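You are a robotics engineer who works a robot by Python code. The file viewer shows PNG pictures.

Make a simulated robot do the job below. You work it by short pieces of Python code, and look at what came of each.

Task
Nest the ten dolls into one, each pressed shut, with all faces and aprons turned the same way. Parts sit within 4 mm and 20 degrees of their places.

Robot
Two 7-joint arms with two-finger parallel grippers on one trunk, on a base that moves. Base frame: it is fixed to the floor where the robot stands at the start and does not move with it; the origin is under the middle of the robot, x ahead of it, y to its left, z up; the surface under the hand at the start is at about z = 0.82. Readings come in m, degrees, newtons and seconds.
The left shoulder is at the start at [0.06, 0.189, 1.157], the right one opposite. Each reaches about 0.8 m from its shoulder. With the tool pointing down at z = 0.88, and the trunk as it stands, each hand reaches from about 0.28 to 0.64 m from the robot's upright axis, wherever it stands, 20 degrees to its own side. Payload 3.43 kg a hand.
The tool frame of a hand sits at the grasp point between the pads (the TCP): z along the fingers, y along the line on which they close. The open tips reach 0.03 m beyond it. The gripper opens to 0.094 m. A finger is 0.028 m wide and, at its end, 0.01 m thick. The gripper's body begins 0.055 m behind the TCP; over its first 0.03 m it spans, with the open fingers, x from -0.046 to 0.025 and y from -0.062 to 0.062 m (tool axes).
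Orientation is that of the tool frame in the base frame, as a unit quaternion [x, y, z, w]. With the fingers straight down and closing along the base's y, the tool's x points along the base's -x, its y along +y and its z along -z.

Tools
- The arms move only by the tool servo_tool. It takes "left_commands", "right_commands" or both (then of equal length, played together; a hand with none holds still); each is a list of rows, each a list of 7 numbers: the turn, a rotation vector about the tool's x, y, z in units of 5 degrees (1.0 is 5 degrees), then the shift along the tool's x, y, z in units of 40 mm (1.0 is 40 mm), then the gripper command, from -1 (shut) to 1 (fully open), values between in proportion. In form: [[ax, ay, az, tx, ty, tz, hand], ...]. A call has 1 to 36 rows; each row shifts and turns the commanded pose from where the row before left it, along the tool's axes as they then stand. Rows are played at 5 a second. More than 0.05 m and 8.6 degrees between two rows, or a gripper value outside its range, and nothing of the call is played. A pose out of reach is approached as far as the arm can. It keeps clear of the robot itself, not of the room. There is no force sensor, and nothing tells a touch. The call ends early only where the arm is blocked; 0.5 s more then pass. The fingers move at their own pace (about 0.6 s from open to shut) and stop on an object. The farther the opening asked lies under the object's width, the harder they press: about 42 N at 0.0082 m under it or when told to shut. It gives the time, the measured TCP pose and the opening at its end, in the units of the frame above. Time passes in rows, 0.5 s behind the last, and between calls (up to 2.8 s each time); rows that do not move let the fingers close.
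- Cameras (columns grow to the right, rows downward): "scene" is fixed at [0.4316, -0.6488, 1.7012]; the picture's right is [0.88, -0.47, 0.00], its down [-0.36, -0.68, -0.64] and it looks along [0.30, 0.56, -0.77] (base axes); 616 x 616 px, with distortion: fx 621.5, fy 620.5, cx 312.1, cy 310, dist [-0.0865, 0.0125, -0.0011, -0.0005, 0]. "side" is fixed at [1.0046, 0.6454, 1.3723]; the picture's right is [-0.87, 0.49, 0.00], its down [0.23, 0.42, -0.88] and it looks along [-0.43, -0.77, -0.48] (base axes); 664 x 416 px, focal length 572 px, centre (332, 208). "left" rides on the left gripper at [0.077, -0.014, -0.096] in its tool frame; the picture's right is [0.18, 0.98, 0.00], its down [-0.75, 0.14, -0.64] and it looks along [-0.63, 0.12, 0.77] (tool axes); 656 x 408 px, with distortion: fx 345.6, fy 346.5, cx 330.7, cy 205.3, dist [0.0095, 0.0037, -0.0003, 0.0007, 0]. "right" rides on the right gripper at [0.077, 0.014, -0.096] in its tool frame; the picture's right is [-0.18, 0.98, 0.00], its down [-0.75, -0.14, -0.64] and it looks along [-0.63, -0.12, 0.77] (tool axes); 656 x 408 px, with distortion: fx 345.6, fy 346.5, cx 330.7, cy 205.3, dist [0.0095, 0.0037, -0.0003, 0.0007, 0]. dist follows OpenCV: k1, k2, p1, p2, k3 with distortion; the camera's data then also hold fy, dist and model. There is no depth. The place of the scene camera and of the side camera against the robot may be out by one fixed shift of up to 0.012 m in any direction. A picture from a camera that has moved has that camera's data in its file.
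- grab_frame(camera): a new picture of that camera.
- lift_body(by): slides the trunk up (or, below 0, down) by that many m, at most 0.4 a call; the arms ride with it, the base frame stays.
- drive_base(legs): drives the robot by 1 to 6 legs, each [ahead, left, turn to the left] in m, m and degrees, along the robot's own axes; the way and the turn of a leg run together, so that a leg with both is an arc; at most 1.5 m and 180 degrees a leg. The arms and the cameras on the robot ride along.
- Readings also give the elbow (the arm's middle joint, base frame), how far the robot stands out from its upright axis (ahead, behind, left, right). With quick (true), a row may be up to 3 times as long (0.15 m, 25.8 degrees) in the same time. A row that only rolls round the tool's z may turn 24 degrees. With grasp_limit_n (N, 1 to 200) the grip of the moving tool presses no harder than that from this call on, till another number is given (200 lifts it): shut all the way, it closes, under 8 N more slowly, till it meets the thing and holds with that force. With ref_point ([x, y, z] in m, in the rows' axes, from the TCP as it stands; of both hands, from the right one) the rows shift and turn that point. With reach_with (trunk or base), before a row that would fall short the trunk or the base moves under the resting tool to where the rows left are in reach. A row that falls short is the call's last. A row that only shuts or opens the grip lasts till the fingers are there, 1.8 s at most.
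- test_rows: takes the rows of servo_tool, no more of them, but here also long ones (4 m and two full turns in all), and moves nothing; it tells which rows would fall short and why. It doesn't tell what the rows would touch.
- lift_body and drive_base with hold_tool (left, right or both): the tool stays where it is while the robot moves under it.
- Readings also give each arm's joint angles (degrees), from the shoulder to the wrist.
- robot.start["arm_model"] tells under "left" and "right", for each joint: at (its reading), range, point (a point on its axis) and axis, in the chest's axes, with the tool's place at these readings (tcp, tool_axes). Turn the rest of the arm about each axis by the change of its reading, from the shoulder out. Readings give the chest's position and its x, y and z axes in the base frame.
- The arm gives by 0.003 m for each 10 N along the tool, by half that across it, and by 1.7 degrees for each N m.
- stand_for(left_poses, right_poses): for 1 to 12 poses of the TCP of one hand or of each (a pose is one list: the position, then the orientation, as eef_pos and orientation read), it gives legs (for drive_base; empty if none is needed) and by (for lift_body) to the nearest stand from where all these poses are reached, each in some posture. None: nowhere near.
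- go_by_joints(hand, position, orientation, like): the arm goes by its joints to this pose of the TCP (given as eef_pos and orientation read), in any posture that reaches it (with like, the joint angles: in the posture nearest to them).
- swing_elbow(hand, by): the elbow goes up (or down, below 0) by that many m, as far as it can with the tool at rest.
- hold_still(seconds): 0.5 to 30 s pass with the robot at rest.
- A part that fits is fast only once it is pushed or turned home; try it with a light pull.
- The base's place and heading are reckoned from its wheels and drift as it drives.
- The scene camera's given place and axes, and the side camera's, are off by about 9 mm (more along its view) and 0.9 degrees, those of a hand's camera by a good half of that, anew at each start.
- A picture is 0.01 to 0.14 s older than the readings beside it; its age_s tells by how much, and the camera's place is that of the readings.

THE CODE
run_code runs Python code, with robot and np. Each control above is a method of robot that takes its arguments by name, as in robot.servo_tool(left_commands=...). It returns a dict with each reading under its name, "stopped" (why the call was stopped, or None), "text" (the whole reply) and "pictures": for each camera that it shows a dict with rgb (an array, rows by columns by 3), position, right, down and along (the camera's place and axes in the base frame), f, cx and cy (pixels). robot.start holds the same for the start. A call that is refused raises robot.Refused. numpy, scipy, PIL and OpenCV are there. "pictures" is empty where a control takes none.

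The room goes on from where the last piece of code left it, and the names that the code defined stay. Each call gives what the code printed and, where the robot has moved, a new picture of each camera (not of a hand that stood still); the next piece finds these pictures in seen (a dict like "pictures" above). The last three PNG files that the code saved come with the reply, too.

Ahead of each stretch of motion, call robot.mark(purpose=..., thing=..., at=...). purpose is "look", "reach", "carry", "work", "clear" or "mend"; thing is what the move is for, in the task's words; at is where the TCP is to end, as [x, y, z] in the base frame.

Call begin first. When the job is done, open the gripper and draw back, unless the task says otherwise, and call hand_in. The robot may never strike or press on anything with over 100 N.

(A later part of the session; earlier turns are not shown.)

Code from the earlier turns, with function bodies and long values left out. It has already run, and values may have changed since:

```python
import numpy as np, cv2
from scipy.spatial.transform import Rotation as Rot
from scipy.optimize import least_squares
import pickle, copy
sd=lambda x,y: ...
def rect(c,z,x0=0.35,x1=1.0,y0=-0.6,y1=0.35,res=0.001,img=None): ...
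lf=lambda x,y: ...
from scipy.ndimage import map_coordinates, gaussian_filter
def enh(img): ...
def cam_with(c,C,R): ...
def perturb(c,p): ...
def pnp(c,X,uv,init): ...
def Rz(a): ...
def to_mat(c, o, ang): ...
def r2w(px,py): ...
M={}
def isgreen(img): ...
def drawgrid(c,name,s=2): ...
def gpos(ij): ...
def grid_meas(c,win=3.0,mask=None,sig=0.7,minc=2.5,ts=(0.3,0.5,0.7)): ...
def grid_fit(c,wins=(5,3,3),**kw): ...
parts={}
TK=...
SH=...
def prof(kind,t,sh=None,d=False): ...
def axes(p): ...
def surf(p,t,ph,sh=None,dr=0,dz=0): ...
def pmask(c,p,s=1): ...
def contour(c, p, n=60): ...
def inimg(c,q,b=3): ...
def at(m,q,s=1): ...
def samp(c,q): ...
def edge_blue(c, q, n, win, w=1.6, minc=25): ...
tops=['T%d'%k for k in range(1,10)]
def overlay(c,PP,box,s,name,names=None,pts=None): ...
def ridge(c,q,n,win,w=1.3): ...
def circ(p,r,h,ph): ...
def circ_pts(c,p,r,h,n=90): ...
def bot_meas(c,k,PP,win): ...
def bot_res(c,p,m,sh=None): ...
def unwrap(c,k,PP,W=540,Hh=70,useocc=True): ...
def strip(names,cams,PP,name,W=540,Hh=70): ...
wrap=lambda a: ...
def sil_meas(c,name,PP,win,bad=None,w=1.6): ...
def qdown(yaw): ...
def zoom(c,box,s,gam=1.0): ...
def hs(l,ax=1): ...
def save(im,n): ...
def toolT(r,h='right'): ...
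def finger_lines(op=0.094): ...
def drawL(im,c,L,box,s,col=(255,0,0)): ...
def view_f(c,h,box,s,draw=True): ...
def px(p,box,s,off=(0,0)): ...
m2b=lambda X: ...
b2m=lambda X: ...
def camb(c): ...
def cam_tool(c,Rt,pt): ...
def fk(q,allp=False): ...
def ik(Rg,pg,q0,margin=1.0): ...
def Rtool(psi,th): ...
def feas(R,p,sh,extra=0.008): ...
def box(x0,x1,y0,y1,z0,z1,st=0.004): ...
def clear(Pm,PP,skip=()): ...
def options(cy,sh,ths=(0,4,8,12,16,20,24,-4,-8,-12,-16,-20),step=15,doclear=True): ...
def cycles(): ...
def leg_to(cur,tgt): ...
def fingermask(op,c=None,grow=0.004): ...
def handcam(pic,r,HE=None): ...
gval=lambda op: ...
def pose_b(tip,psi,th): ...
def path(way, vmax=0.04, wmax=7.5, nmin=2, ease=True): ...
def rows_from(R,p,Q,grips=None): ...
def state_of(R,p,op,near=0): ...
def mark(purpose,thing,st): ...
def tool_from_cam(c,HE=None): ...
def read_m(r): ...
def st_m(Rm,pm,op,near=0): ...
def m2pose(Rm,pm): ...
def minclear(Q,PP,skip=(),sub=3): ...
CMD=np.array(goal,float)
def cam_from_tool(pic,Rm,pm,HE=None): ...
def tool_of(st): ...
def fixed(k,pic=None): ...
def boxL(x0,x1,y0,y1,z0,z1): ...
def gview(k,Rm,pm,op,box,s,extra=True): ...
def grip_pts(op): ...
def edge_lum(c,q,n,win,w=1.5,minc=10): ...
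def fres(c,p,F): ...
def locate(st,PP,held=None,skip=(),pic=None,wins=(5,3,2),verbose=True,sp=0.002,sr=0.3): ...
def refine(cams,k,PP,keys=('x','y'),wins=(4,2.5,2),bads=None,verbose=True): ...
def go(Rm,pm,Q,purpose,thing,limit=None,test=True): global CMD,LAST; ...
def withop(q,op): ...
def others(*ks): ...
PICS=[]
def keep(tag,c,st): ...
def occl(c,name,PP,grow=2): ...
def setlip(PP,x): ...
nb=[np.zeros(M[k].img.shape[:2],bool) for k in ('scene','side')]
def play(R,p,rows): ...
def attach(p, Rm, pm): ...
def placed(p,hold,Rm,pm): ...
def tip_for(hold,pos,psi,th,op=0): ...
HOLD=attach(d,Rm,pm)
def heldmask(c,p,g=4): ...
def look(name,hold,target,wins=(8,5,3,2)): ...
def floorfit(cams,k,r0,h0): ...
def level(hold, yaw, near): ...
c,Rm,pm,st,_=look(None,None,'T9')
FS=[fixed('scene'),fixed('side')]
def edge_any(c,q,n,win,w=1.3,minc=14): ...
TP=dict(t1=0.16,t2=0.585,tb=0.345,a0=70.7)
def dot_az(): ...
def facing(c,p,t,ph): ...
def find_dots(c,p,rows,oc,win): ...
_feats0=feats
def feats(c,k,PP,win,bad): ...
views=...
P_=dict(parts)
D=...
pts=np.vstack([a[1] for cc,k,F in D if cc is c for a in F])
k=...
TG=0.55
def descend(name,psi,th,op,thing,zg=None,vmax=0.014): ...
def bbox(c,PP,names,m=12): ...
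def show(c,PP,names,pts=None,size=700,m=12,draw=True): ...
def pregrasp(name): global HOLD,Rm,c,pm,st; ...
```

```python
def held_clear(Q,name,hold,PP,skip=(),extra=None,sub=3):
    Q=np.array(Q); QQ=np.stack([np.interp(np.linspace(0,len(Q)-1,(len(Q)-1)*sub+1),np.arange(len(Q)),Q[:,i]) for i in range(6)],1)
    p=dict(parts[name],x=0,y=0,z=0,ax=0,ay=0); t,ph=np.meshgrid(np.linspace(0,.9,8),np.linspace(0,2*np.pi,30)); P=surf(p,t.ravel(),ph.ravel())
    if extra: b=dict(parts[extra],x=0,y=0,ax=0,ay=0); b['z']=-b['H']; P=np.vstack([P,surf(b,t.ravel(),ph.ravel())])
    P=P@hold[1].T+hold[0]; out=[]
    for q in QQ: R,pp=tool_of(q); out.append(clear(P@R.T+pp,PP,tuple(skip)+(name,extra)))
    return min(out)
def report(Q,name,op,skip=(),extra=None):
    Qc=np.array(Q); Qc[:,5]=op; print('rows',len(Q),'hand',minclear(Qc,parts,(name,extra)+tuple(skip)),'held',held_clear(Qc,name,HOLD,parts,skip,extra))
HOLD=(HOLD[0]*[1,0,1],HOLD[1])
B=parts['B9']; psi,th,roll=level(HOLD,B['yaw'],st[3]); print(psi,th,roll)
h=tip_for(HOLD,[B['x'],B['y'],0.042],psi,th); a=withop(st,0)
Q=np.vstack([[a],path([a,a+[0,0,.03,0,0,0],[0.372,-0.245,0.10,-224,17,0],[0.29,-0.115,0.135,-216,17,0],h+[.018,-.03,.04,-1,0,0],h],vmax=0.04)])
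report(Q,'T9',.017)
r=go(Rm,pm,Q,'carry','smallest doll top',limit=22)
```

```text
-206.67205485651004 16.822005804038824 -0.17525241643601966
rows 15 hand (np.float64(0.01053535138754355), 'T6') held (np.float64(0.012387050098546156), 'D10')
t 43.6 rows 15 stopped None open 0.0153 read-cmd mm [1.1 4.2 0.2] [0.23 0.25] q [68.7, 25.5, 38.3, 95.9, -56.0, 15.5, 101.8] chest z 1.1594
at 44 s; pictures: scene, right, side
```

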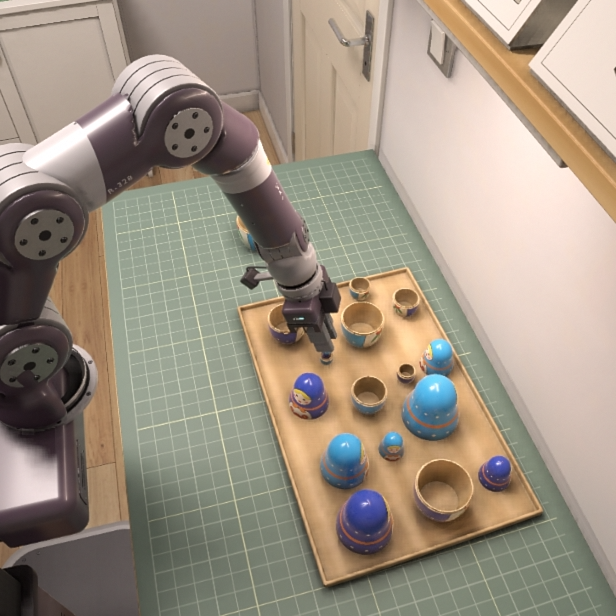

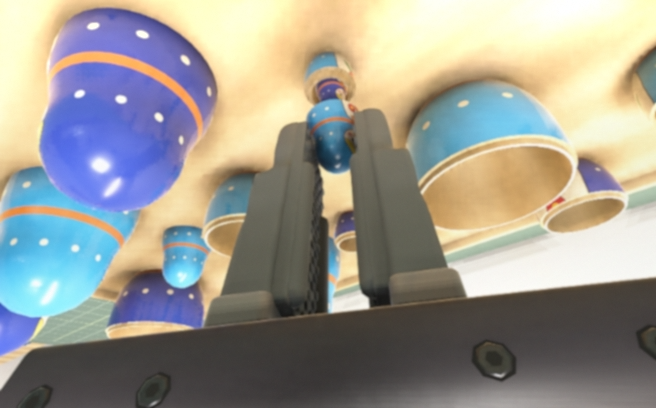

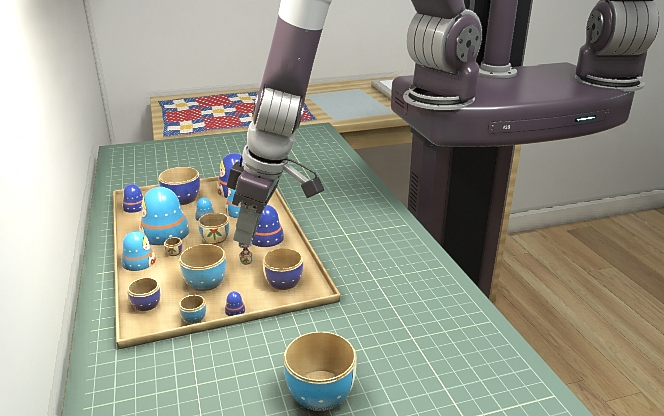

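```python
def hover(name,target,keys=('x','y','z','ax','ay'),inner=None,tkeys=('x','y'),usefixed=('side',),wins=(8,5,3,2),upd=True):
    global c,Rm,pm,st,HOLD,FS,dh,PPv
    c,Rm,pm,st,hm=look(name,HOLD,target,wins); fm=fingermask(CMD[5],grow=.002); FS={k:fixed(k) for k in('scene','side')}
    d0=placed(parts[name],HOLD,Rm,pm)
    dh,pts=refine([c],name,{name:d0},keys,bads=[fm])
    h2=attach(dh,Rm,pm); print(' base moved in tool mm',((h2[0]-HOLD[0])*1e3).round(2),'tilt deg',np.degrees([dh['ax'],dh['ay']]).round(1),'base in tool',(h2[0]*1e3).round(2))
    hm=heldmask(c,dh,3)
    if inner: hm=hm|heldmask(c,parts[inner],3)
    B,pts2=refine([c],target,{k:v for k,v in others(name,inner).items()},tkeys,bads=[fm|hm])
    if upd: parts[target]=B
    print(' held - target mm',round((dh['x']-B['x'])*1e3,2),round((dh['y']-B['y'])*1e3,2),'base above shoulder',round((dh['z']-B['z']-B['H'])*1e3,2),'yaws',round(dh['yaw'],1),B['yaw'])
    PPv=dict(parts); PPv[name]=dh; PPv[target]=B; P=np.vstack([p for p in (pts,pts2) if p is not None])
    save(hs([show(c,PPv,[name,target],P,size=800)]+[show(FS[k],PPv,[name,target],size=600,m=6) for k in usefixed]),'a.png')
    return h2
h2=hover('T9','B9',inner='D10')
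```

```text
grid 49 {'T1': (31, 0.41), 'T2': (26, 0.59), 'T3': (260, 0.15), 'T4': (517, 0.18), 'T7': (107, 0.14), 'B2': (45, 0.28), 'B3': (143, 0.45), 'B5': (1, 0.53), 'B6': (115, 0.39), 'B8': (30, 0.35)} 
 tip [   0.1953    0.046     0.0545 -206.6772   17.1066    0.0153] off cmd mm [ 0.39  0.64 -1.33] roll -0.23
T9 n 79 res 0.09 {'x': 0.38, 'y': -0.95, 'z': -2.2, 'ax': -14.77, 'ay': 48.92}
 base moved in tool mm [-0.09 -0.67  2.33] tilt deg [-1.   2.6] base in tool [ 4.04 -0.67 45.58]
B9 n 11 res 0.17 {'x': -0.13, 'y': 0.35}
 held - target mm 0.93 -0.75 base above shoulder 18.85 yaws 82.5 82.5
at 44 s; pictures: a.png
```

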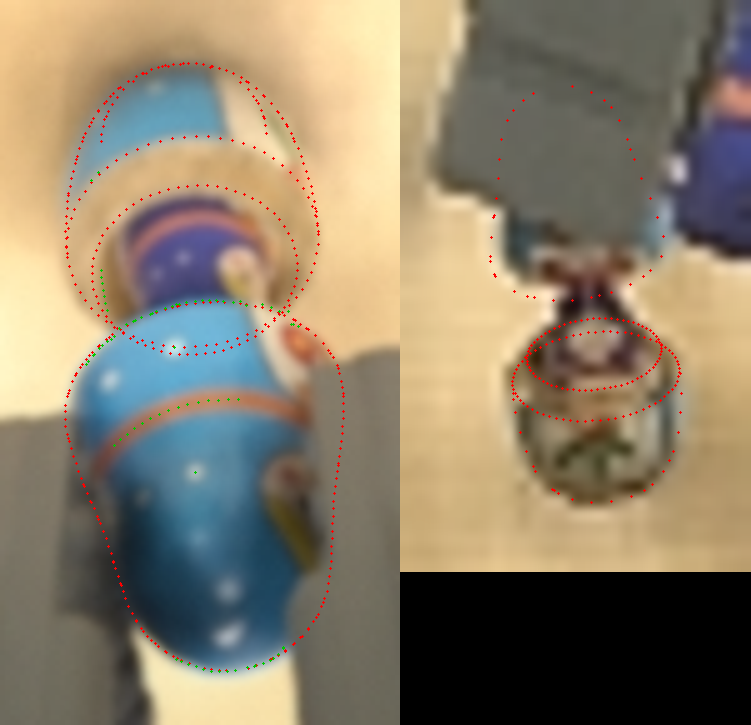

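```python
def inhand(name,hold,c,Rm,pm,fm,sig=(.0004,.0002,.0004,1.0,3.0,1.5),extra=None,wins=(4,2.5,2)):
    piv=np.array([hold[0][0]+hold[1][0,2]*(0.03-hold[0][2])/hold[1][2,2],0,0.03]); sig=np.array(sig)*[1,1,1,np.pi/180,np.pi/180,np.pi/180]
    def mk(x):
        Rr=Rot.from_rotvec(x[3:]).as_matrix(); return (piv+x[:3]+Rr@(hold[0]-piv),Rr@hold[1])
    x=np.zeros(6)
    for win in wins:
        d=placed(parts[name],mk(x),Rm,pm); F=feats(c,name,{name:d},win,fm)
        if extra and len(F): F=[(fn,q[k],n[k],w) if False else (fn,q,n,w) for fn,q,n,w in F]
        def f(x):
            e=fres(c,placed(parts[name],mk(x),Rm,pm),F); e=np.sign(e)*np.sqrt(2*.04*(np.sqrt(1+e*e/.04)-1)); return np.r_[e,x/sig*.35]
        r=least_squares(f,x,x_scale=sig); x=r.x
    print(name,'in hand: n',len(r.fun)-6,'res',np.median(np.abs(r.fun[:-6])).round(2),'shift mm',(x[:3]*1e3).round(2),'turn deg',np.degrees(x[3:]).round(2))
    return mk(x),np.vstack([a[1] for a in F])
def hover(name,target,inner=None,usefixed=('side',),wins=(8,5,3,2),relook=True,sig=(.0004,.0002,.0004,1.0,3.0,1.5)):
    global c,Rm,pm,st,FS,dh,PPv,B
    if relook: c,Rm,pm,st,hm=look(name,HOLD,target,wins)
    fm=fingermask(CMD[5],grow=.002); FS={k:fixed(k) for k in('scene','side')}
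    h2,pts=inhand(name,HOLD,c,Rm,pm,fm,sig); dh=placed(parts[name],h2,Rm,pm)
    hm=heldmask(c,dh,3)
    if inner: hm=hm|heldmask(c,parts[inner],2)
    B,pts2=refine([c],target,others(name,inner),('x','y'),bads=[fm|hm])
    T=parts[target]
    print(' held - target mm',round((dh['x']-T['x'])*1e3,2),round((dh['y']-T['y'])*1e3,2),'base above shoulder',round((dh['z']-T['z']-T['H'])*1e3,2),'tilt',np.degrees([dh['ax'],dh['ay']]).round(1),'yaws',round(dh['yaw'],1),T['yaw'])
    PPv=dict(parts); PPv[name]=dh; P=np.vstack([p for p in (pts,pts2) if p is not None])
    save(hs([show(c,PPv,[name,target],P,size=800)]+[show(FS[k],PPv,[name,target],size=600,m=6) for k in usefixed]),'a.png')
    return h2
parts['B9'].update(x=0.19484,y=0.04544)
h2=hover('T9','B9',inner='D10',relook=False,usefixed=('side','scene'))
```

```text
T9 in hand: n 71 res 0.11 shift mm [0.26 0.1  0.74] turn deg [ 0.91  1.11 -1.45]
B9 n 14 res 0.13 {'x': -0.19, 'y': 0.37}
 held - target mm 0.06 0.49 base above shoulder 20.27 tilt [-0.8  1.3] yaws 83.6 82.5
at 44 s; pictures: a.png
```

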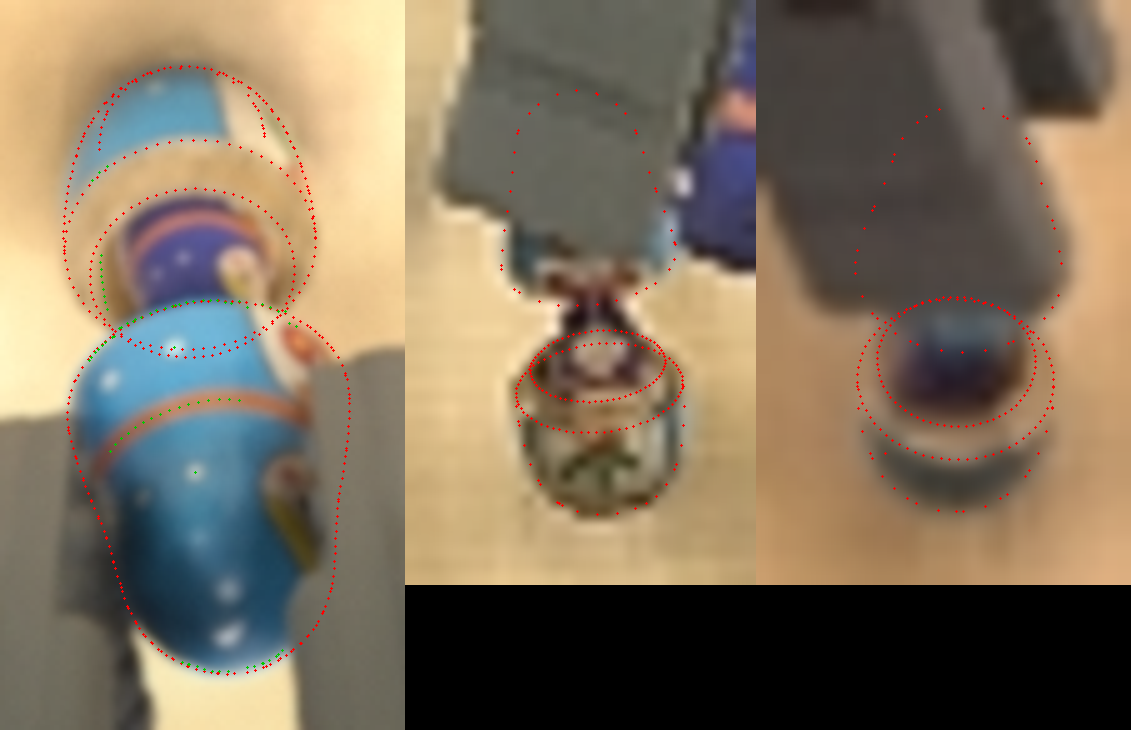

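```python
HOLD=h2; parts['B9'].update(x=0.19475,y=0.04563); B=parts['B9']
def lower(name,target,dz,thing,steps,purpose='carry',lev=0.5,limit=None,dxy=(0,0),pre=None):
    B=parts[target]; psi,th,roll=level(HOLD,B['yaw'],st[3]); th=st[4]+lev*(th-st[4])
    g=tip_for(HOLD,[B['x']+dxy[0],B['y']+dxy[1],B['z']+B['H']+dz],psi,th); d=st[2]-g[2]
    Q=np.array([g+[0,0,d*s,0,0,0] for s in steps]); print('goal',g,'drop mm',round(d*1e3,1),'xy mm',((g-st)[:2]*1e3).round(2))
    return go(Rm,pm,Q,purpose,thing,limit=limit)
r=lower('T9','B9',0.006,'smallest doll top',(.75,.4,.12,0))
```

```text
goal [   0.1951    0.0457    0.0403 -208.2002   17.5121    0.    ] drop mm 14.3 xy mm [-0.27 -0.31]
t 44.9 rows 4 stopped None open 0.0153 read-cmd mm [0.9 4.4 1.8] [0.18 0.11] q [68.3, 25.0, 43.6, 91.8, -59.7, 15.4, 107.4] chest z 1.1594
at 45 s; pictures: scene, right, side
```

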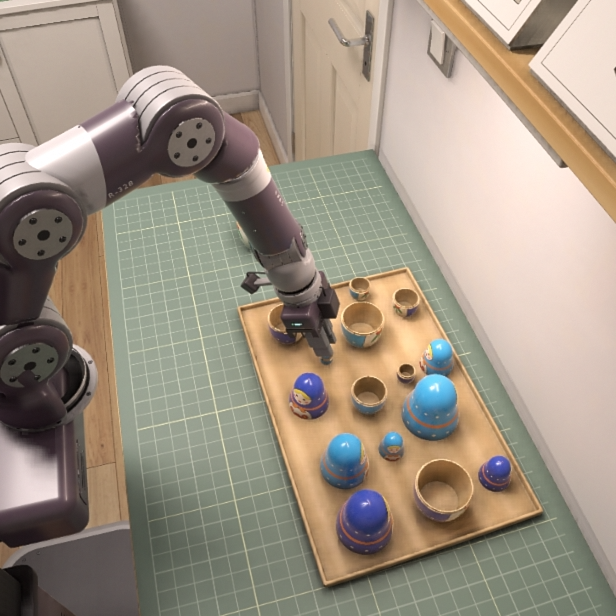

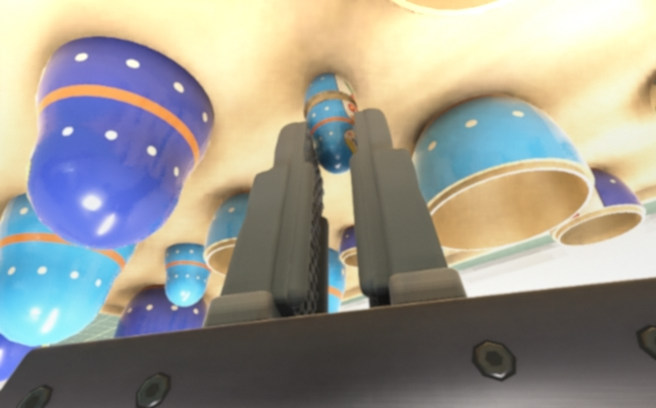

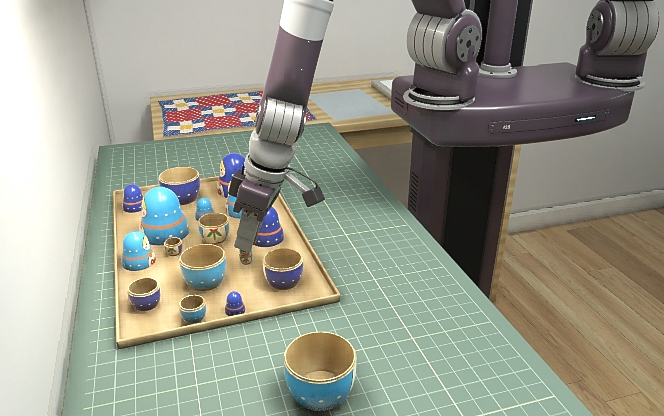

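```python
h2=hover('T9','B9',inner='D10',usefixed=('side','scene'))
save(hs([show(c,PPv,['T9','B9'],size=800,draw=False)]+[show(FS[k],PPv,['T9','B9'],size=600,m=6,draw=False) for k in FS]),'b.png')
```

```text
grid 7 {'T1': (37, 0.34), 'T3': (182, 0.24), 'T4': (551, 0.18), 'T7': (97, 0.17), 'B3': (143, 0.32), 'B4': (11, 0.26), 'B6': (120, 0.43), 'B8': (25, 0.48)} 
 tip [   0.1949    0.0468    0.041  -208.216    17.6259    0.0153] off cmd mm [-0.13  1.08  0.75] roll 0.16
T9 in hand: n 77 res 0.11 shift mm [-0.12 -0.01  0.35] turn deg [0.51 0.96 0.03]
B9 n 5 res 0.03 {'x': -0.03, 'y': 0.75}
 held - target mm -0.17 1.0 base above shoulder 6.46 tilt [-0.7  1.8] yaws 82.0 82.5
at 45 s; pictures: a.png, b.png
```

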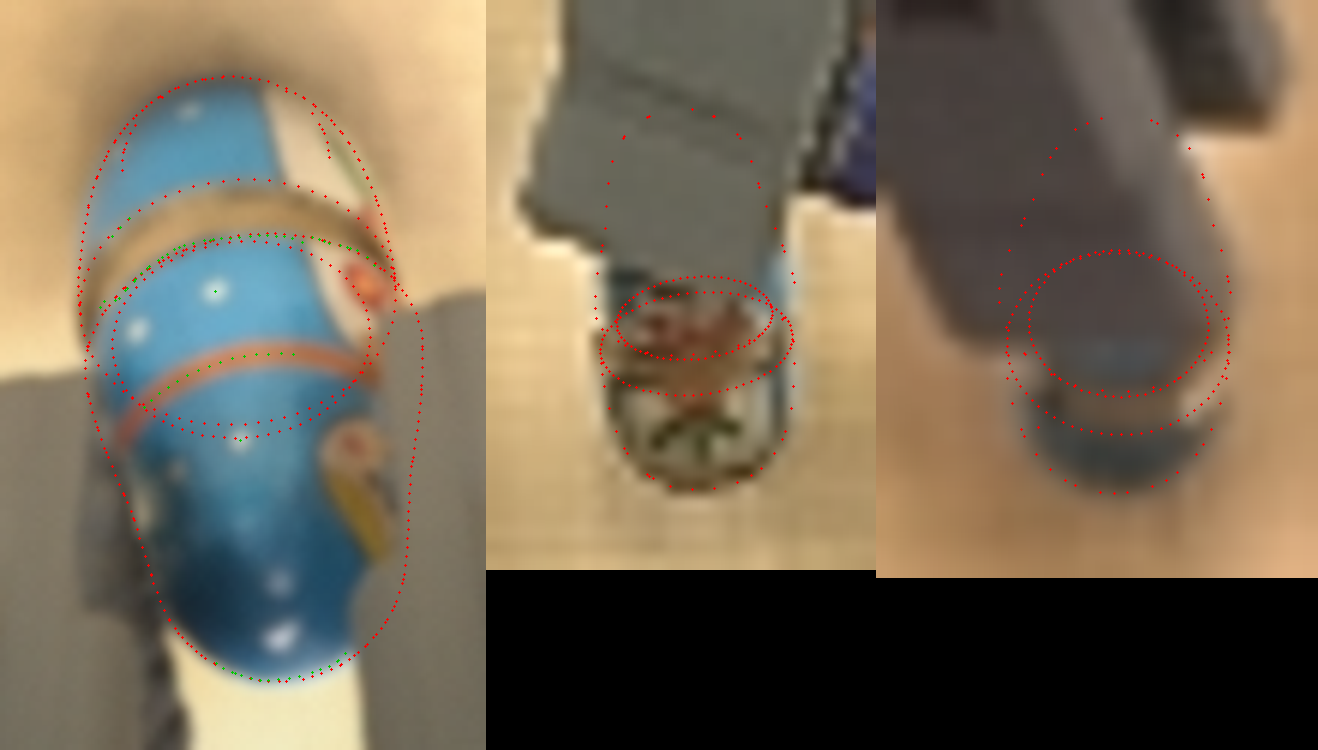

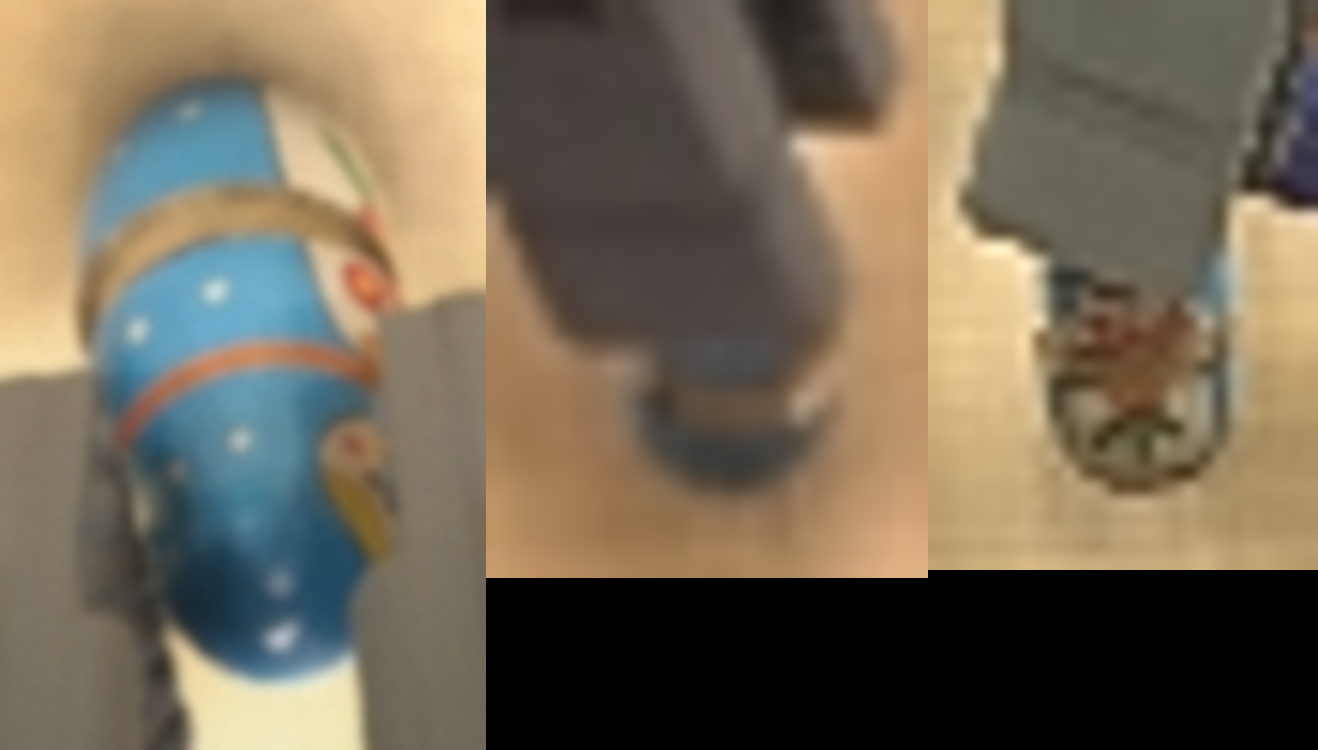

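```python
def press(name,target,over,thing,dxy=(0,0),limit=None,step=0.002):
    B=parts[target]; psi,th,roll=level(HOLD,B['yaw'],st[3]); th=st[4]; psi=st[3]+np.clip(psi-st[3],-3,3)*(abs(psi-st[3])>1.5)
    g=tip_for(HOLD,[B['x']+dxy[0],B['y']+dxy[1],B['z']+B['H']-over],psi,th); d=st[2]-g[2]; n=int(np.ceil(d/step))
    zs=np.r_[d-0.0005,np.linspace(d-0.0005,0,n+1)[1:]]
    Q=np.array([g+[0,0,z,0,0,0] for z in zs]); print('goal',g,'drop mm',round(d*1e3,1),'xy mm',((g-st)[:2]*1e3).round(2))
    return go(Rm,pm,Q,'work',thing,limit=limit)
r=press('T9','B9',0.003,'smallest doll top',dxy=(0.0001,0.0003))
```

```text
goal [   0.1951    0.046     0.0313 -208.216    17.6259    0.    ] drop mm 9.8 xy mm [ 0.21 -0.77]
t 46.4 rows 6 stopped None open 0.0153 read-cmd mm [-1.4  2.1  2.3] [0.17 0.17] q [68.3, 24.6, 46.8, 89.5, -62.1, 15.2, 110.0] chest z 1.1599
at 46 s; pictures: scene, right, side
```

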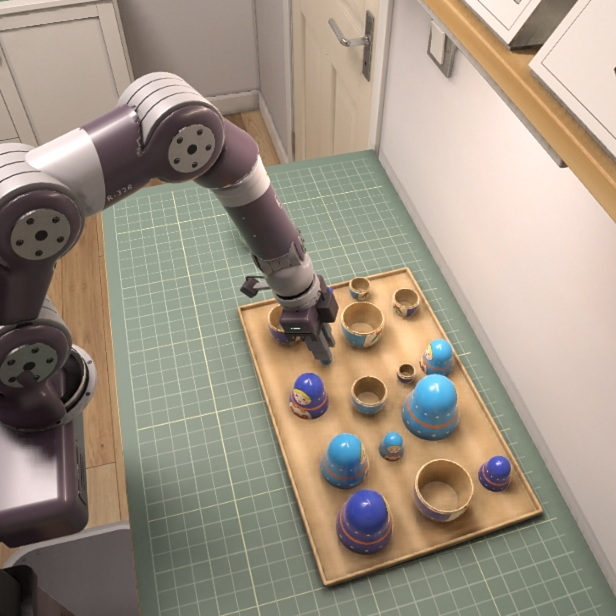

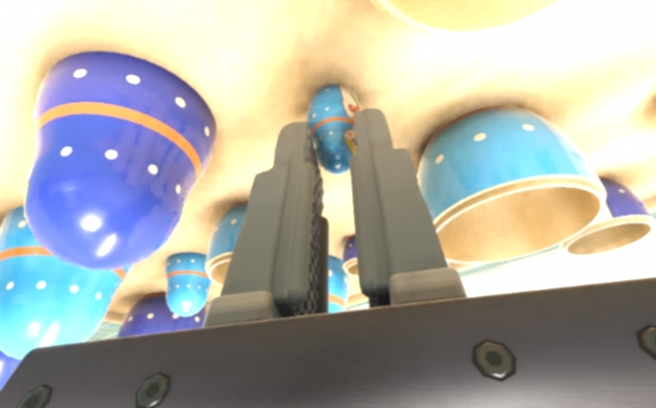

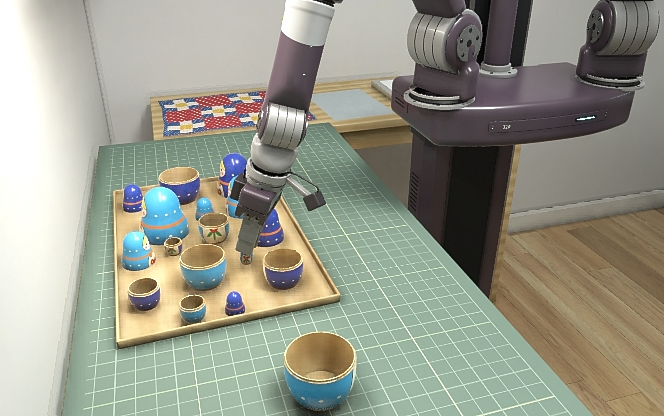

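```python
h2=hover('T9','B9',usefixed=('side','scene'))
save(hs([show(c,PPv,['T9','B9'],size=800,draw=False)]+[show(FS[k],PPv,['T9','B9'],size=600,m=6,draw=False) for k in FS]),'b.png')
```

```text
grid 1 {'T1': (34, 0.12), 'T3': (107, 0.26), 'T4': (548, 0.21), 'T7': (86, 0.2), 'B3': (139, 0.53), 'B4': (31, 0.37), 'B6': (114, 0.72), 'B8': (21, 0.48)} 
 tip [   0.1934    0.0461    0.0338 -208.3969   17.8042    0.0153] off cmd mm [-1.77  0.1   2.5 ] roll 0.28
T9 in hand: n 56 res 0.16 shift mm [-0.24 -0.09  0.42] turn deg [ 0.73 -1.28  0.34]
B9 n 2 res 0.0 {'x': 0.0, 'y': 0.0}
 held - target mm -1.11 -0.1 base above shoulder -0.82 tilt [-1.8 -0.3] yaws 81.5 82.5
at 46 s; pictures: a.png, b.png
```

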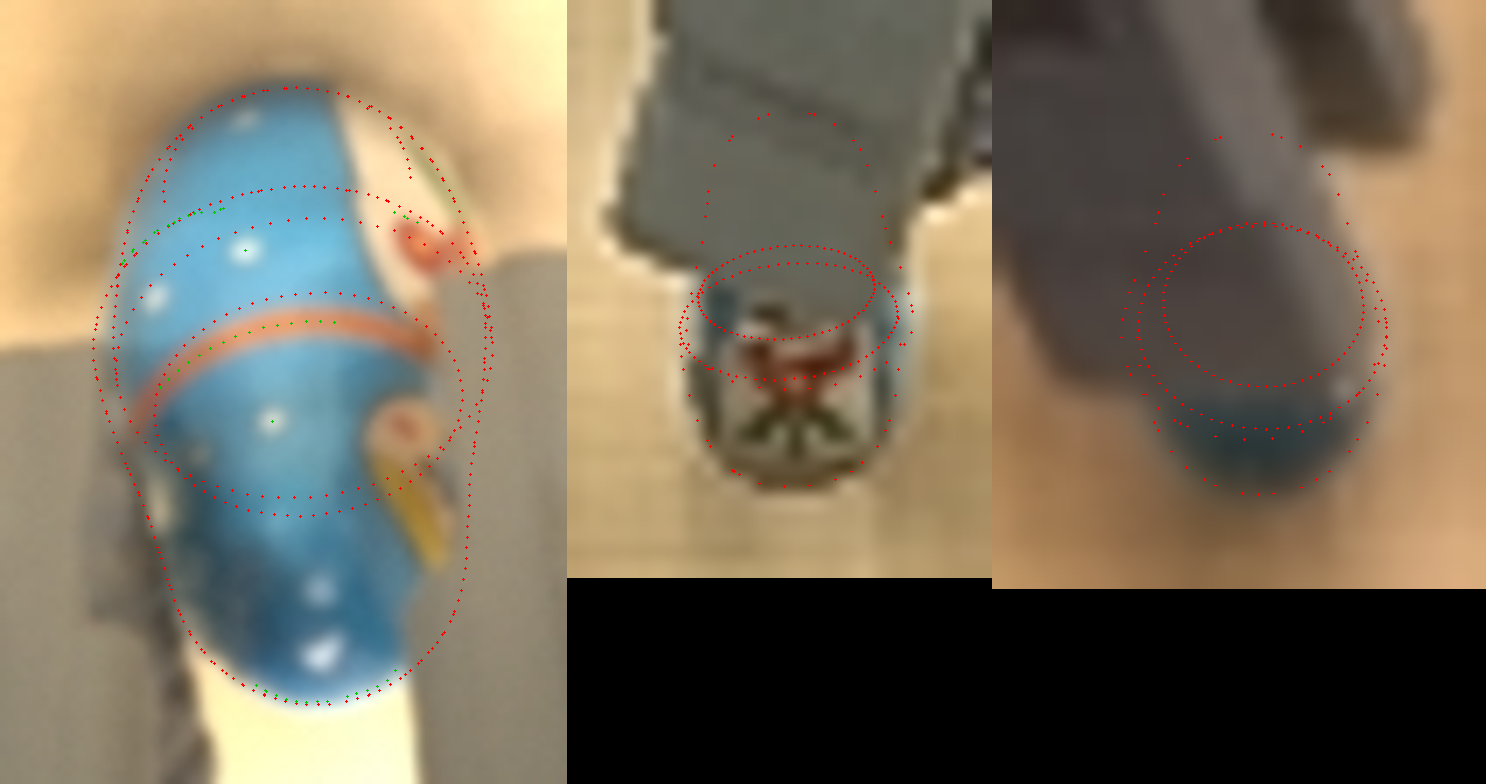

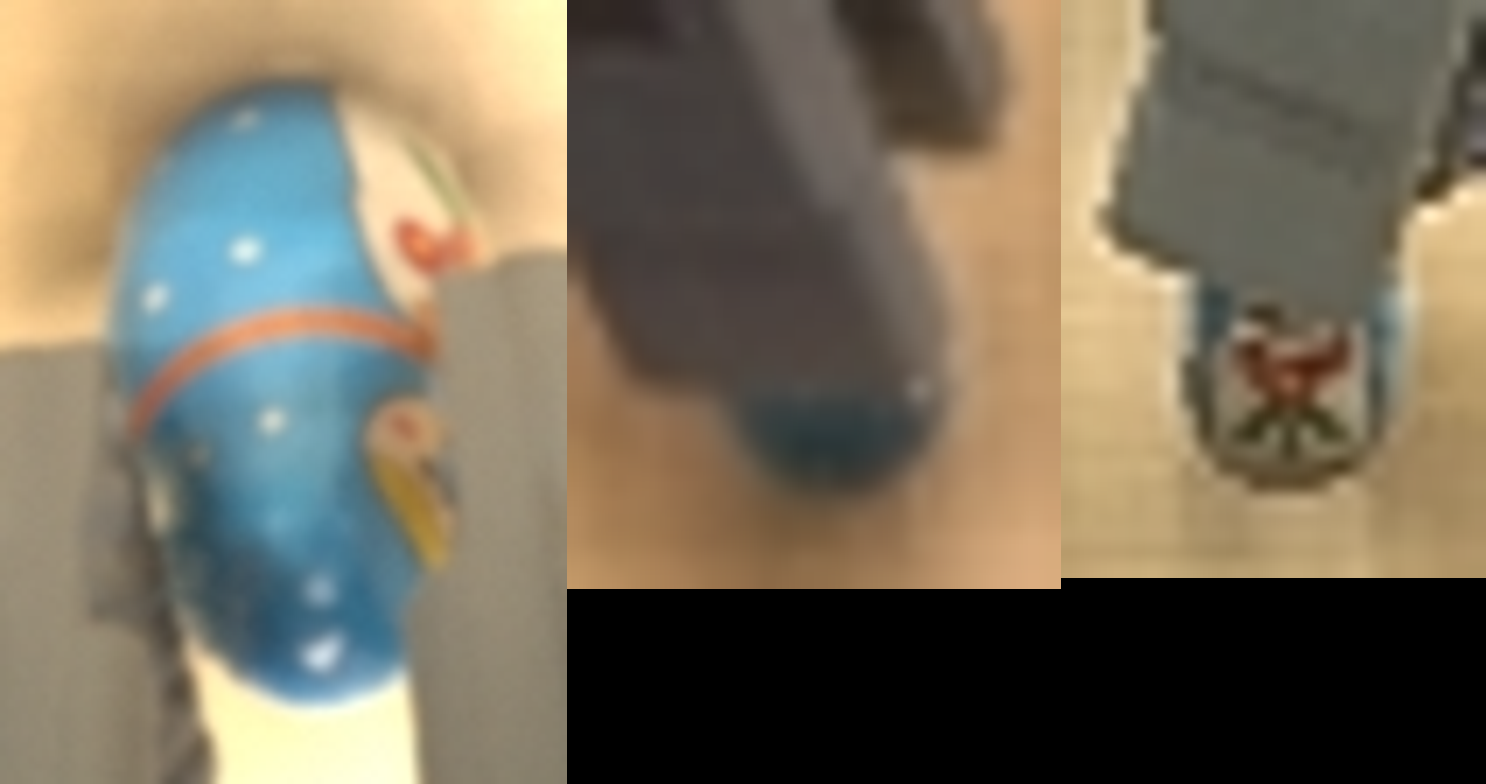

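```python
a=withop(CMD,0)+[-.0008,0,0,0,0,0]; Rm0,pm0=tool_of(a)
Q=np.array([a+[0,0,z,0,0,0] for z in (.003,.008,.014,.018)])
r=go(Rm0,pm0,Q,'carry','ninth doll')
```

```text
t 47.6 rows 4 stopped None open 0.0153 read-cmd mm [-0.2  3.3 -0.8] [ 0.19 -0.15] q [68.4, 24.3, 42.6, 93.1, -58.3, 15.6, 105.8] chest z 1.1589
at 48 s; pictures: scene, right, side
```

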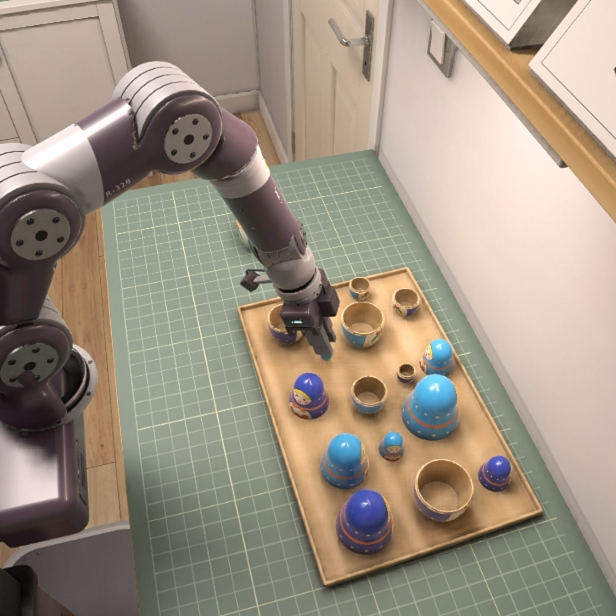

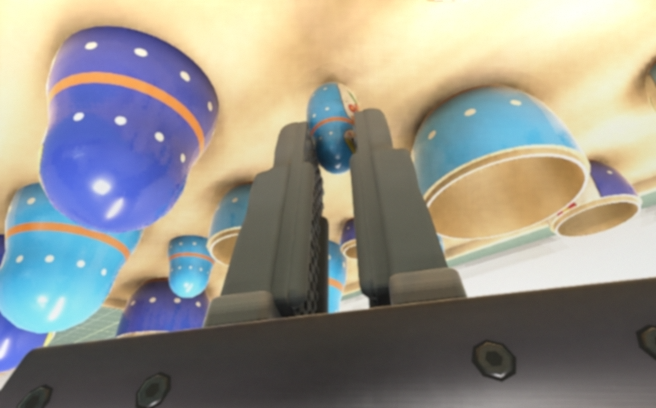

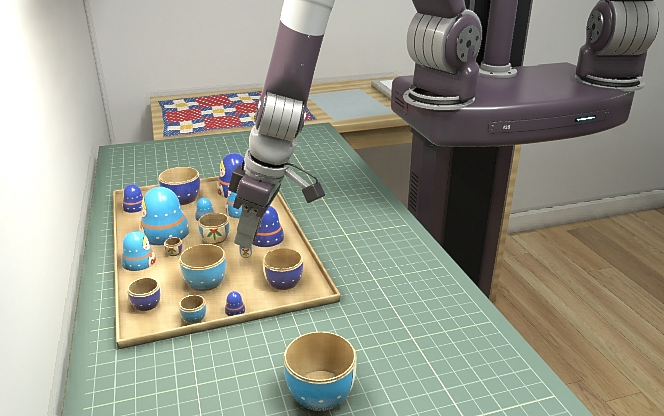

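```python
def whole(k,d):
    # the bottom that hangs under a top
    A=axes(d); o=np.array([d['x'],d['y'],d['z']])-A[:,2]*parts['B%d'%k]['H']
    return dict(parts['B%d'%k],x=o[0],y=o[1],z=o[2],ax=d.get('ax',0),ay=d.get('ay',0),yaw=d['yaw'])
NEST={'D10':parts.pop('D10')}
c,Rm,pm,st,hm=look('T9',HOLD,'B9'); FS={k:fixed(k) for k in('scene','side')}
dh=placed(parts['T9'],HOLD,Rm,pm); PPv=dict(T9=dh,B9=whole(9,dh))
save(hs([show(c,PPv,['T9','B9'],size=800,m=25)]+[show(FS[k],PPv,['T9','B9'],size=600,m=12,draw=False) for k in FS]),'a.png')
```

```text
grid 19 {'T1': (44, 0.34), 'T2': (6, 0.62), 'T3': (284, 0.16), 'T4': (533, 0.2), 'T7': (94, 0.15), 'B2': (13, 0.09), 'B3': (147, 0.42), 'B6': (118, 0.44), 'B8': (24, 0.47)} 
 tip [   0.1941    0.0457    0.0475 -208.2138   17.595     0.0153] off cmd mm [-0.19 -0.32 -1.74] roll 0.18
at 48 s; pictures: a.png
```

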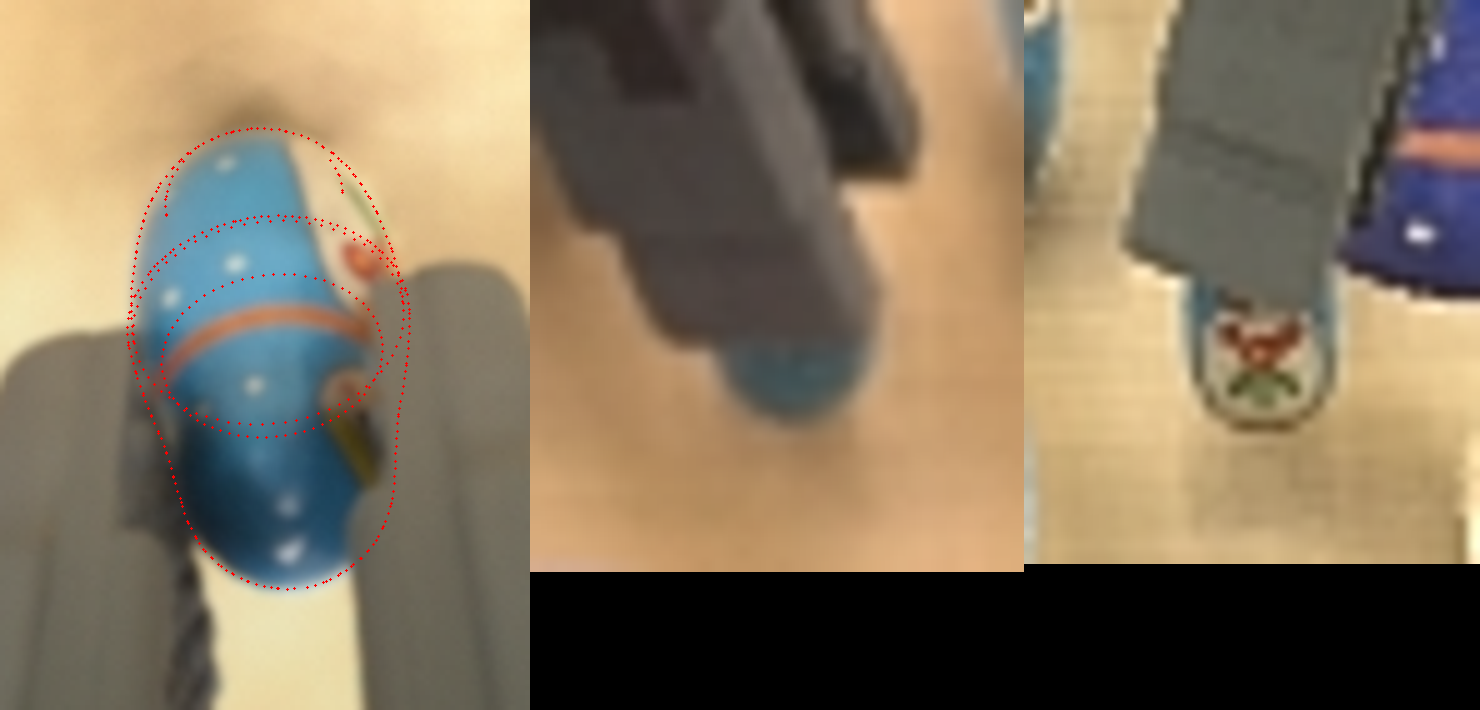

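```python
TP['tB']=0.46
def feats_whole(c,k,d,win,bad):
    b=whole(k,d); out=[]; name='T%d'%k
    mt=pmask(c,d,3); mb=pmask(c,dict(b,kind='B'),3); own=mt|mb
    F=feats(c,name,{name:d},win,bad|(cv2.erode(pmask(c,b),np.ones((3,3),np.uint8))>0)&False)
    for fn,q,n,w in F:
        if w==0.4:
            ok=at(mb,q+n*2.5,3)==0; out.append((lambda p,fn=fn,ok=ok:fn(p)[ok],q[ok],n[ok],w))
        else: out.append((fn,q,n,w))
    T,PH,q,n=contour(c,b); ok=inimg(c,q,6)&(at(own,q+n*1.0,3)==0)&~at(bad,q)&~at(bad,q+n*2); T,PH,q,n=T[ok],PH[ok],q[ok],n[ok]
    if len(T):
        off,ok=edge_any(c,q,n,win); out.append((lambda p,T=T[ok],PH=PH[ok]:surf(whole(k,p),T,PH),(q+n*off[:,None])[ok],n[ok],0.3))
    return [o for o in out if len(o[1])]
def inhand(name,hold,c,Rm,pm,fm,sig=(.0004,.0002,.0004,1.0,3.0,1.5),closed=False,wins=(4,2.5,2)):
    piv=np.array([hold[0][0]+hold[1][0,2]*(0.03-hold[0][2])/hold[1][2,2],0,0.03]); sig=np.array(sig)*[1,1,1,np.pi/180,np.pi/180,np.pi/180]
    def mk(x):
        Rr=Rot.from_rotvec(x[3:]).as_matrix(); return (piv+x[:3]+Rr@(hold[0]-piv),Rr@hold[1])
    x=np.zeros(6)
    for win in wins:
        d=placed(parts[name],mk(x),Rm,pm); F=feats_whole(c,int(name[1:]),d,win,fm) if closed else feats(c,name,{name:d},win,fm)
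        def f(x):
            e=fres(c,placed(parts[name],mk(x),Rm,pm),F); e=np.sign(e)*np.sqrt(2*.04*(np.sqrt(1+e*e/.04)-1)); return np.r_[e*min(1,np.sqrt(60/len(e))),x/sig*.45]
        r=least_squares(f,x,x_scale=sig); x=r.x
    print(name,'in hand: n',len(r.fun)-6,'res',np.median(np.abs(r.fun[:-6])).round(2),'shift mm',(x[:3]*1e3).round(2),'turn deg',np.degrees(x[3:]).round(2))
    return mk(x),np.vstack([a[1] for a in F])
def hover_closed(k,wins=(8,5,3,2),usefixed=('side',)):
    global c,Rm,pm,st,FS,dh,PPv,B
    name='T%d'%k; target='B%d'%(k-1); R0,p0=tool_of(CMD); c0=cam_from_tool(seen['right'],R0,p0); d0=placed(parts[name],HOLD,R0,p0)
    hm=heldmask(c0,d0)|heldmask(c0,whole(k,d0)); PP=others(name,'B%d'%k)
    c,Rm,pm,st=locate(CMD,PP,held=hm,skip=(target,),wins=wins); keep('doll %d over'%k,c,st)
    fm=fingermask(CMD[5],grow=.002); FS={a:fixed(a) for a in('scene','side')}
    h2,pts=inhand(name,HOLD,c,Rm,pm,fm,closed=True); dh=placed(parts[name],h2,Rm,pm); w=whole(k,dh)
    B,pts2=refine([c],target,PP,('x','y'),bads=[fm|heldmask(c,dh,3)|heldmask(c,w,3)]); T=parts[target]
    print(' held - target mm',round((w['x']-T['x'])*1e3,2),round((w['y']-T['y'])*1e3,2),'base above table',round((w['z']-T['z'])*1e3,2),'tilt',np.degrees([dh['ax'],dh['ay']]).round(1),'yaws',round(dh['yaw'],1),T['yaw'])
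    PPv=dict(parts); PPv[name]=dh; PPv['B%d'%k]=w; P=np.vstack([p for p in (pts,pts2) if p is not None]); N=[name,'B%d'%k,target]
    save(hs([show(c,PPv,N,P,size=800)]+[show(FS[a],PPv,N,size=600,m=6) for a in usefixed]),'a.png')
    strip(N[1:],[c,FS['side']],{a:PPv[a] for a in N[1:]},'b.png',720,110)
    return h2
def closed_goal(k,h,lev=1.0):
    # fingertip state with the closed doll k upright over bottom k-1, its base h above that bottom's underside
    B=parts['B%d'%(k-1)]; psi,th,roll=level(HOLD,B['yaw'],st[3]+wrap(B['yaw']-placed(parts['T%d'%k],HOLD,*tool_of(st))['yaw'])); th=st[4]+lev*(th-st[4])
    hb=(HOLD[0]-HOLD[1][:,2]*parts['B%d'%k]['H'],HOLD[1])
    return tip_for(hb,[B['x'],B['y'],B['z']+h],psi,th)
h=closed_goal(9,parts['B8']['H']+0.0034+0.009,lev=0); a=withop(st,0)
Q=path([a,a+[0.006,-0.003,.03,0,0,0],h+[-.03,.017,.02,2,0,0],h],vmax=0.035); report(Q,'T9',.017,extra='B9')
r=go(Rm,pm,Q,'carry','ninth doll')
```

```text
rows 7 hand (np.float64(0.02367971172747354), 'B3') held (np.float64(0.007246024373508905), 'B8')
t 49.4 rows 7 stopped None open 0.0153 read-cmd mm [0.2 4.1 1.4] [ 0.38 -0.26] q [80.9, 45.6, 16.8, 82.3, -29.3, 26.1, 71.0] chest z 1.1589
at 49 s; pictures: scene, right, side
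```

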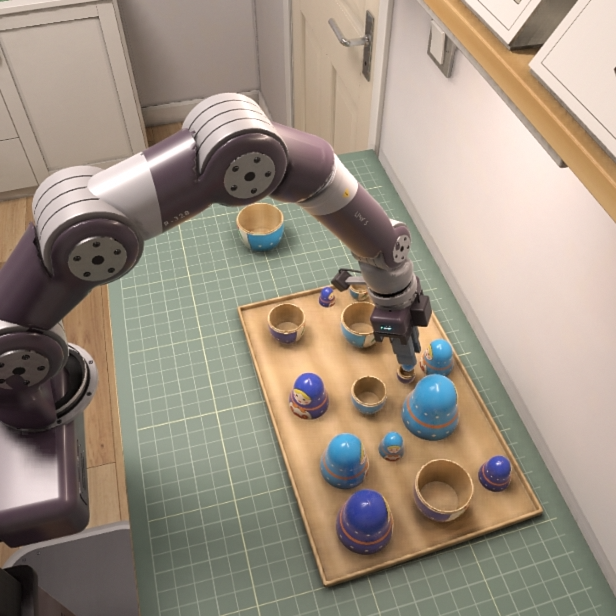

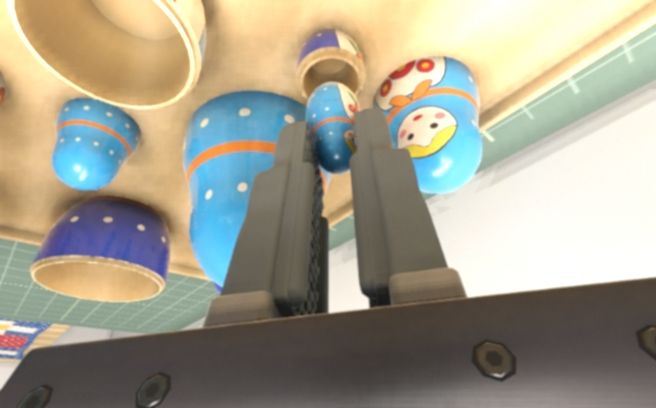

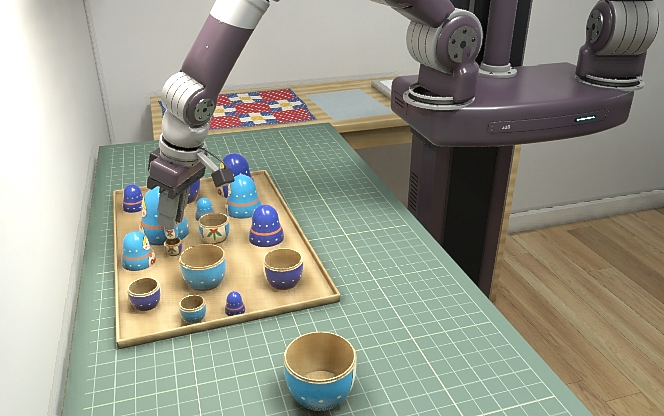

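```python
h2=hover_closed(9)
```

```text
grid 140 {'T1': (222, 0.13), 'T5': (200, 0.24), 'T7': (254, 0.12), 'B2': (189, 0.81), 'B5': (108, 0.25)} 
 tip [   0.3113   -0.0214    0.0666 -216.4835   17.357     0.0153] off cmd mm [-0.58 -0.56 -0.17] roll -0.25
T9 in hand: n 109 res 0.07 shift mm [-0.07  0.02  0.12] turn deg [-0.09  0.32 -0.21]
B8 n 75 res 0.2 {'x': -0.1, 'y': -0.53}
 held - target mm -0.79 -0.54 base above table 32.2 tilt [-0.6  1.5] yaws 74.0 74
at 49 s; pictures: a.png, b.png
```

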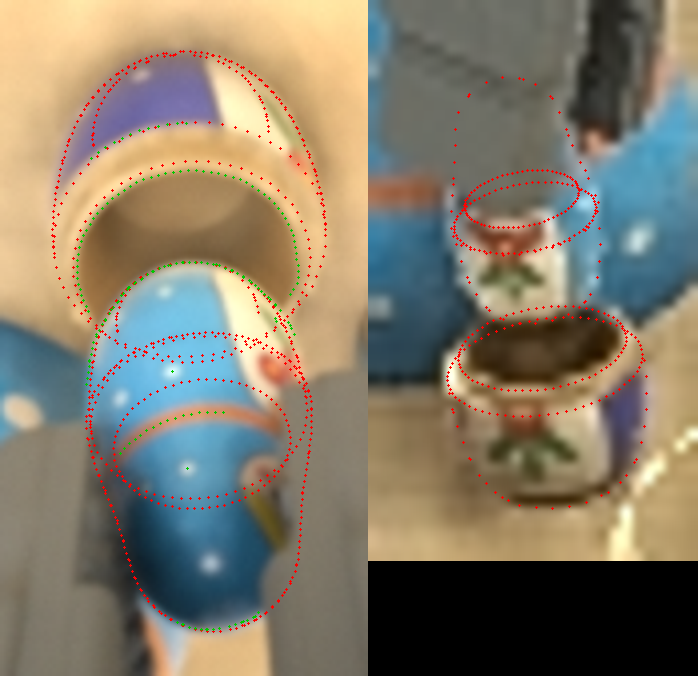

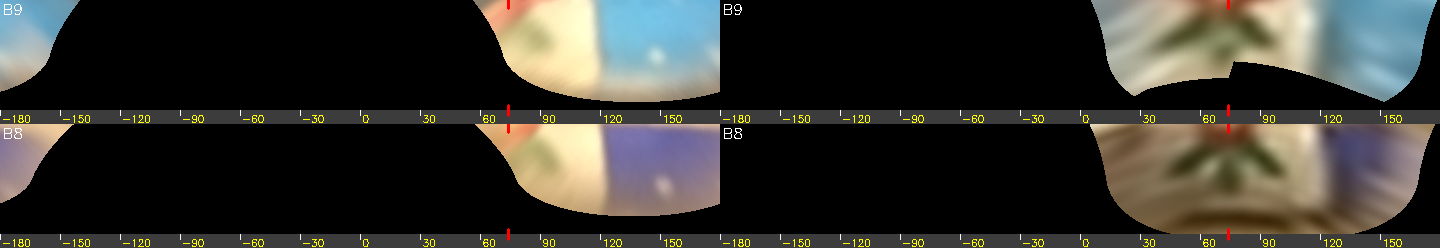

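```python
FLOOR=0.0032
HOLD=(h2[0],h2[1]@Rz(-1)); parts['B8'].update(x=B['x'],y=B['y'],yaw=75)
def insert(k,thing,steps=(.72,.45,.22,.08,.02,0),h=None):
    g=closed_goal(k,FLOOR if h is None else h); d=st[2]-g[2]; Q=np.array([g+[0,0,d*s,0,0,0] for s in steps])
    print('goal',g,'drop mm',round(d*1e3,1),'xy mm',((g-st)[:2]*1e3).round(2)); Qc=Q.copy(); Qc[:,5]=CMD[5]+.010; print('hand',minclear(Qc,parts,('T%d'%k,'B%d'%k)))
    return go(Rm,pm,Q,'carry',thing)
r=insert(9,'ninth doll')
```

```text
goal [   0.3116   -0.0212    0.0376 -214.9251   18.2369    0.    ] drop mm 29.0 xy mm [0.23 0.18]
hand (np.float64(0.004540901916404946), 'B8')
t 50.7 rows 6 stopped None open 0.0153 read-cmd mm [0.3 5.6 3.6] [-0.1  0.1] q [80.8, 47.9, 19.8, 80.4, -35.4, 22.3, 76.3] chest z 1.1589
at 51 s; pictures: scene, right, side
```

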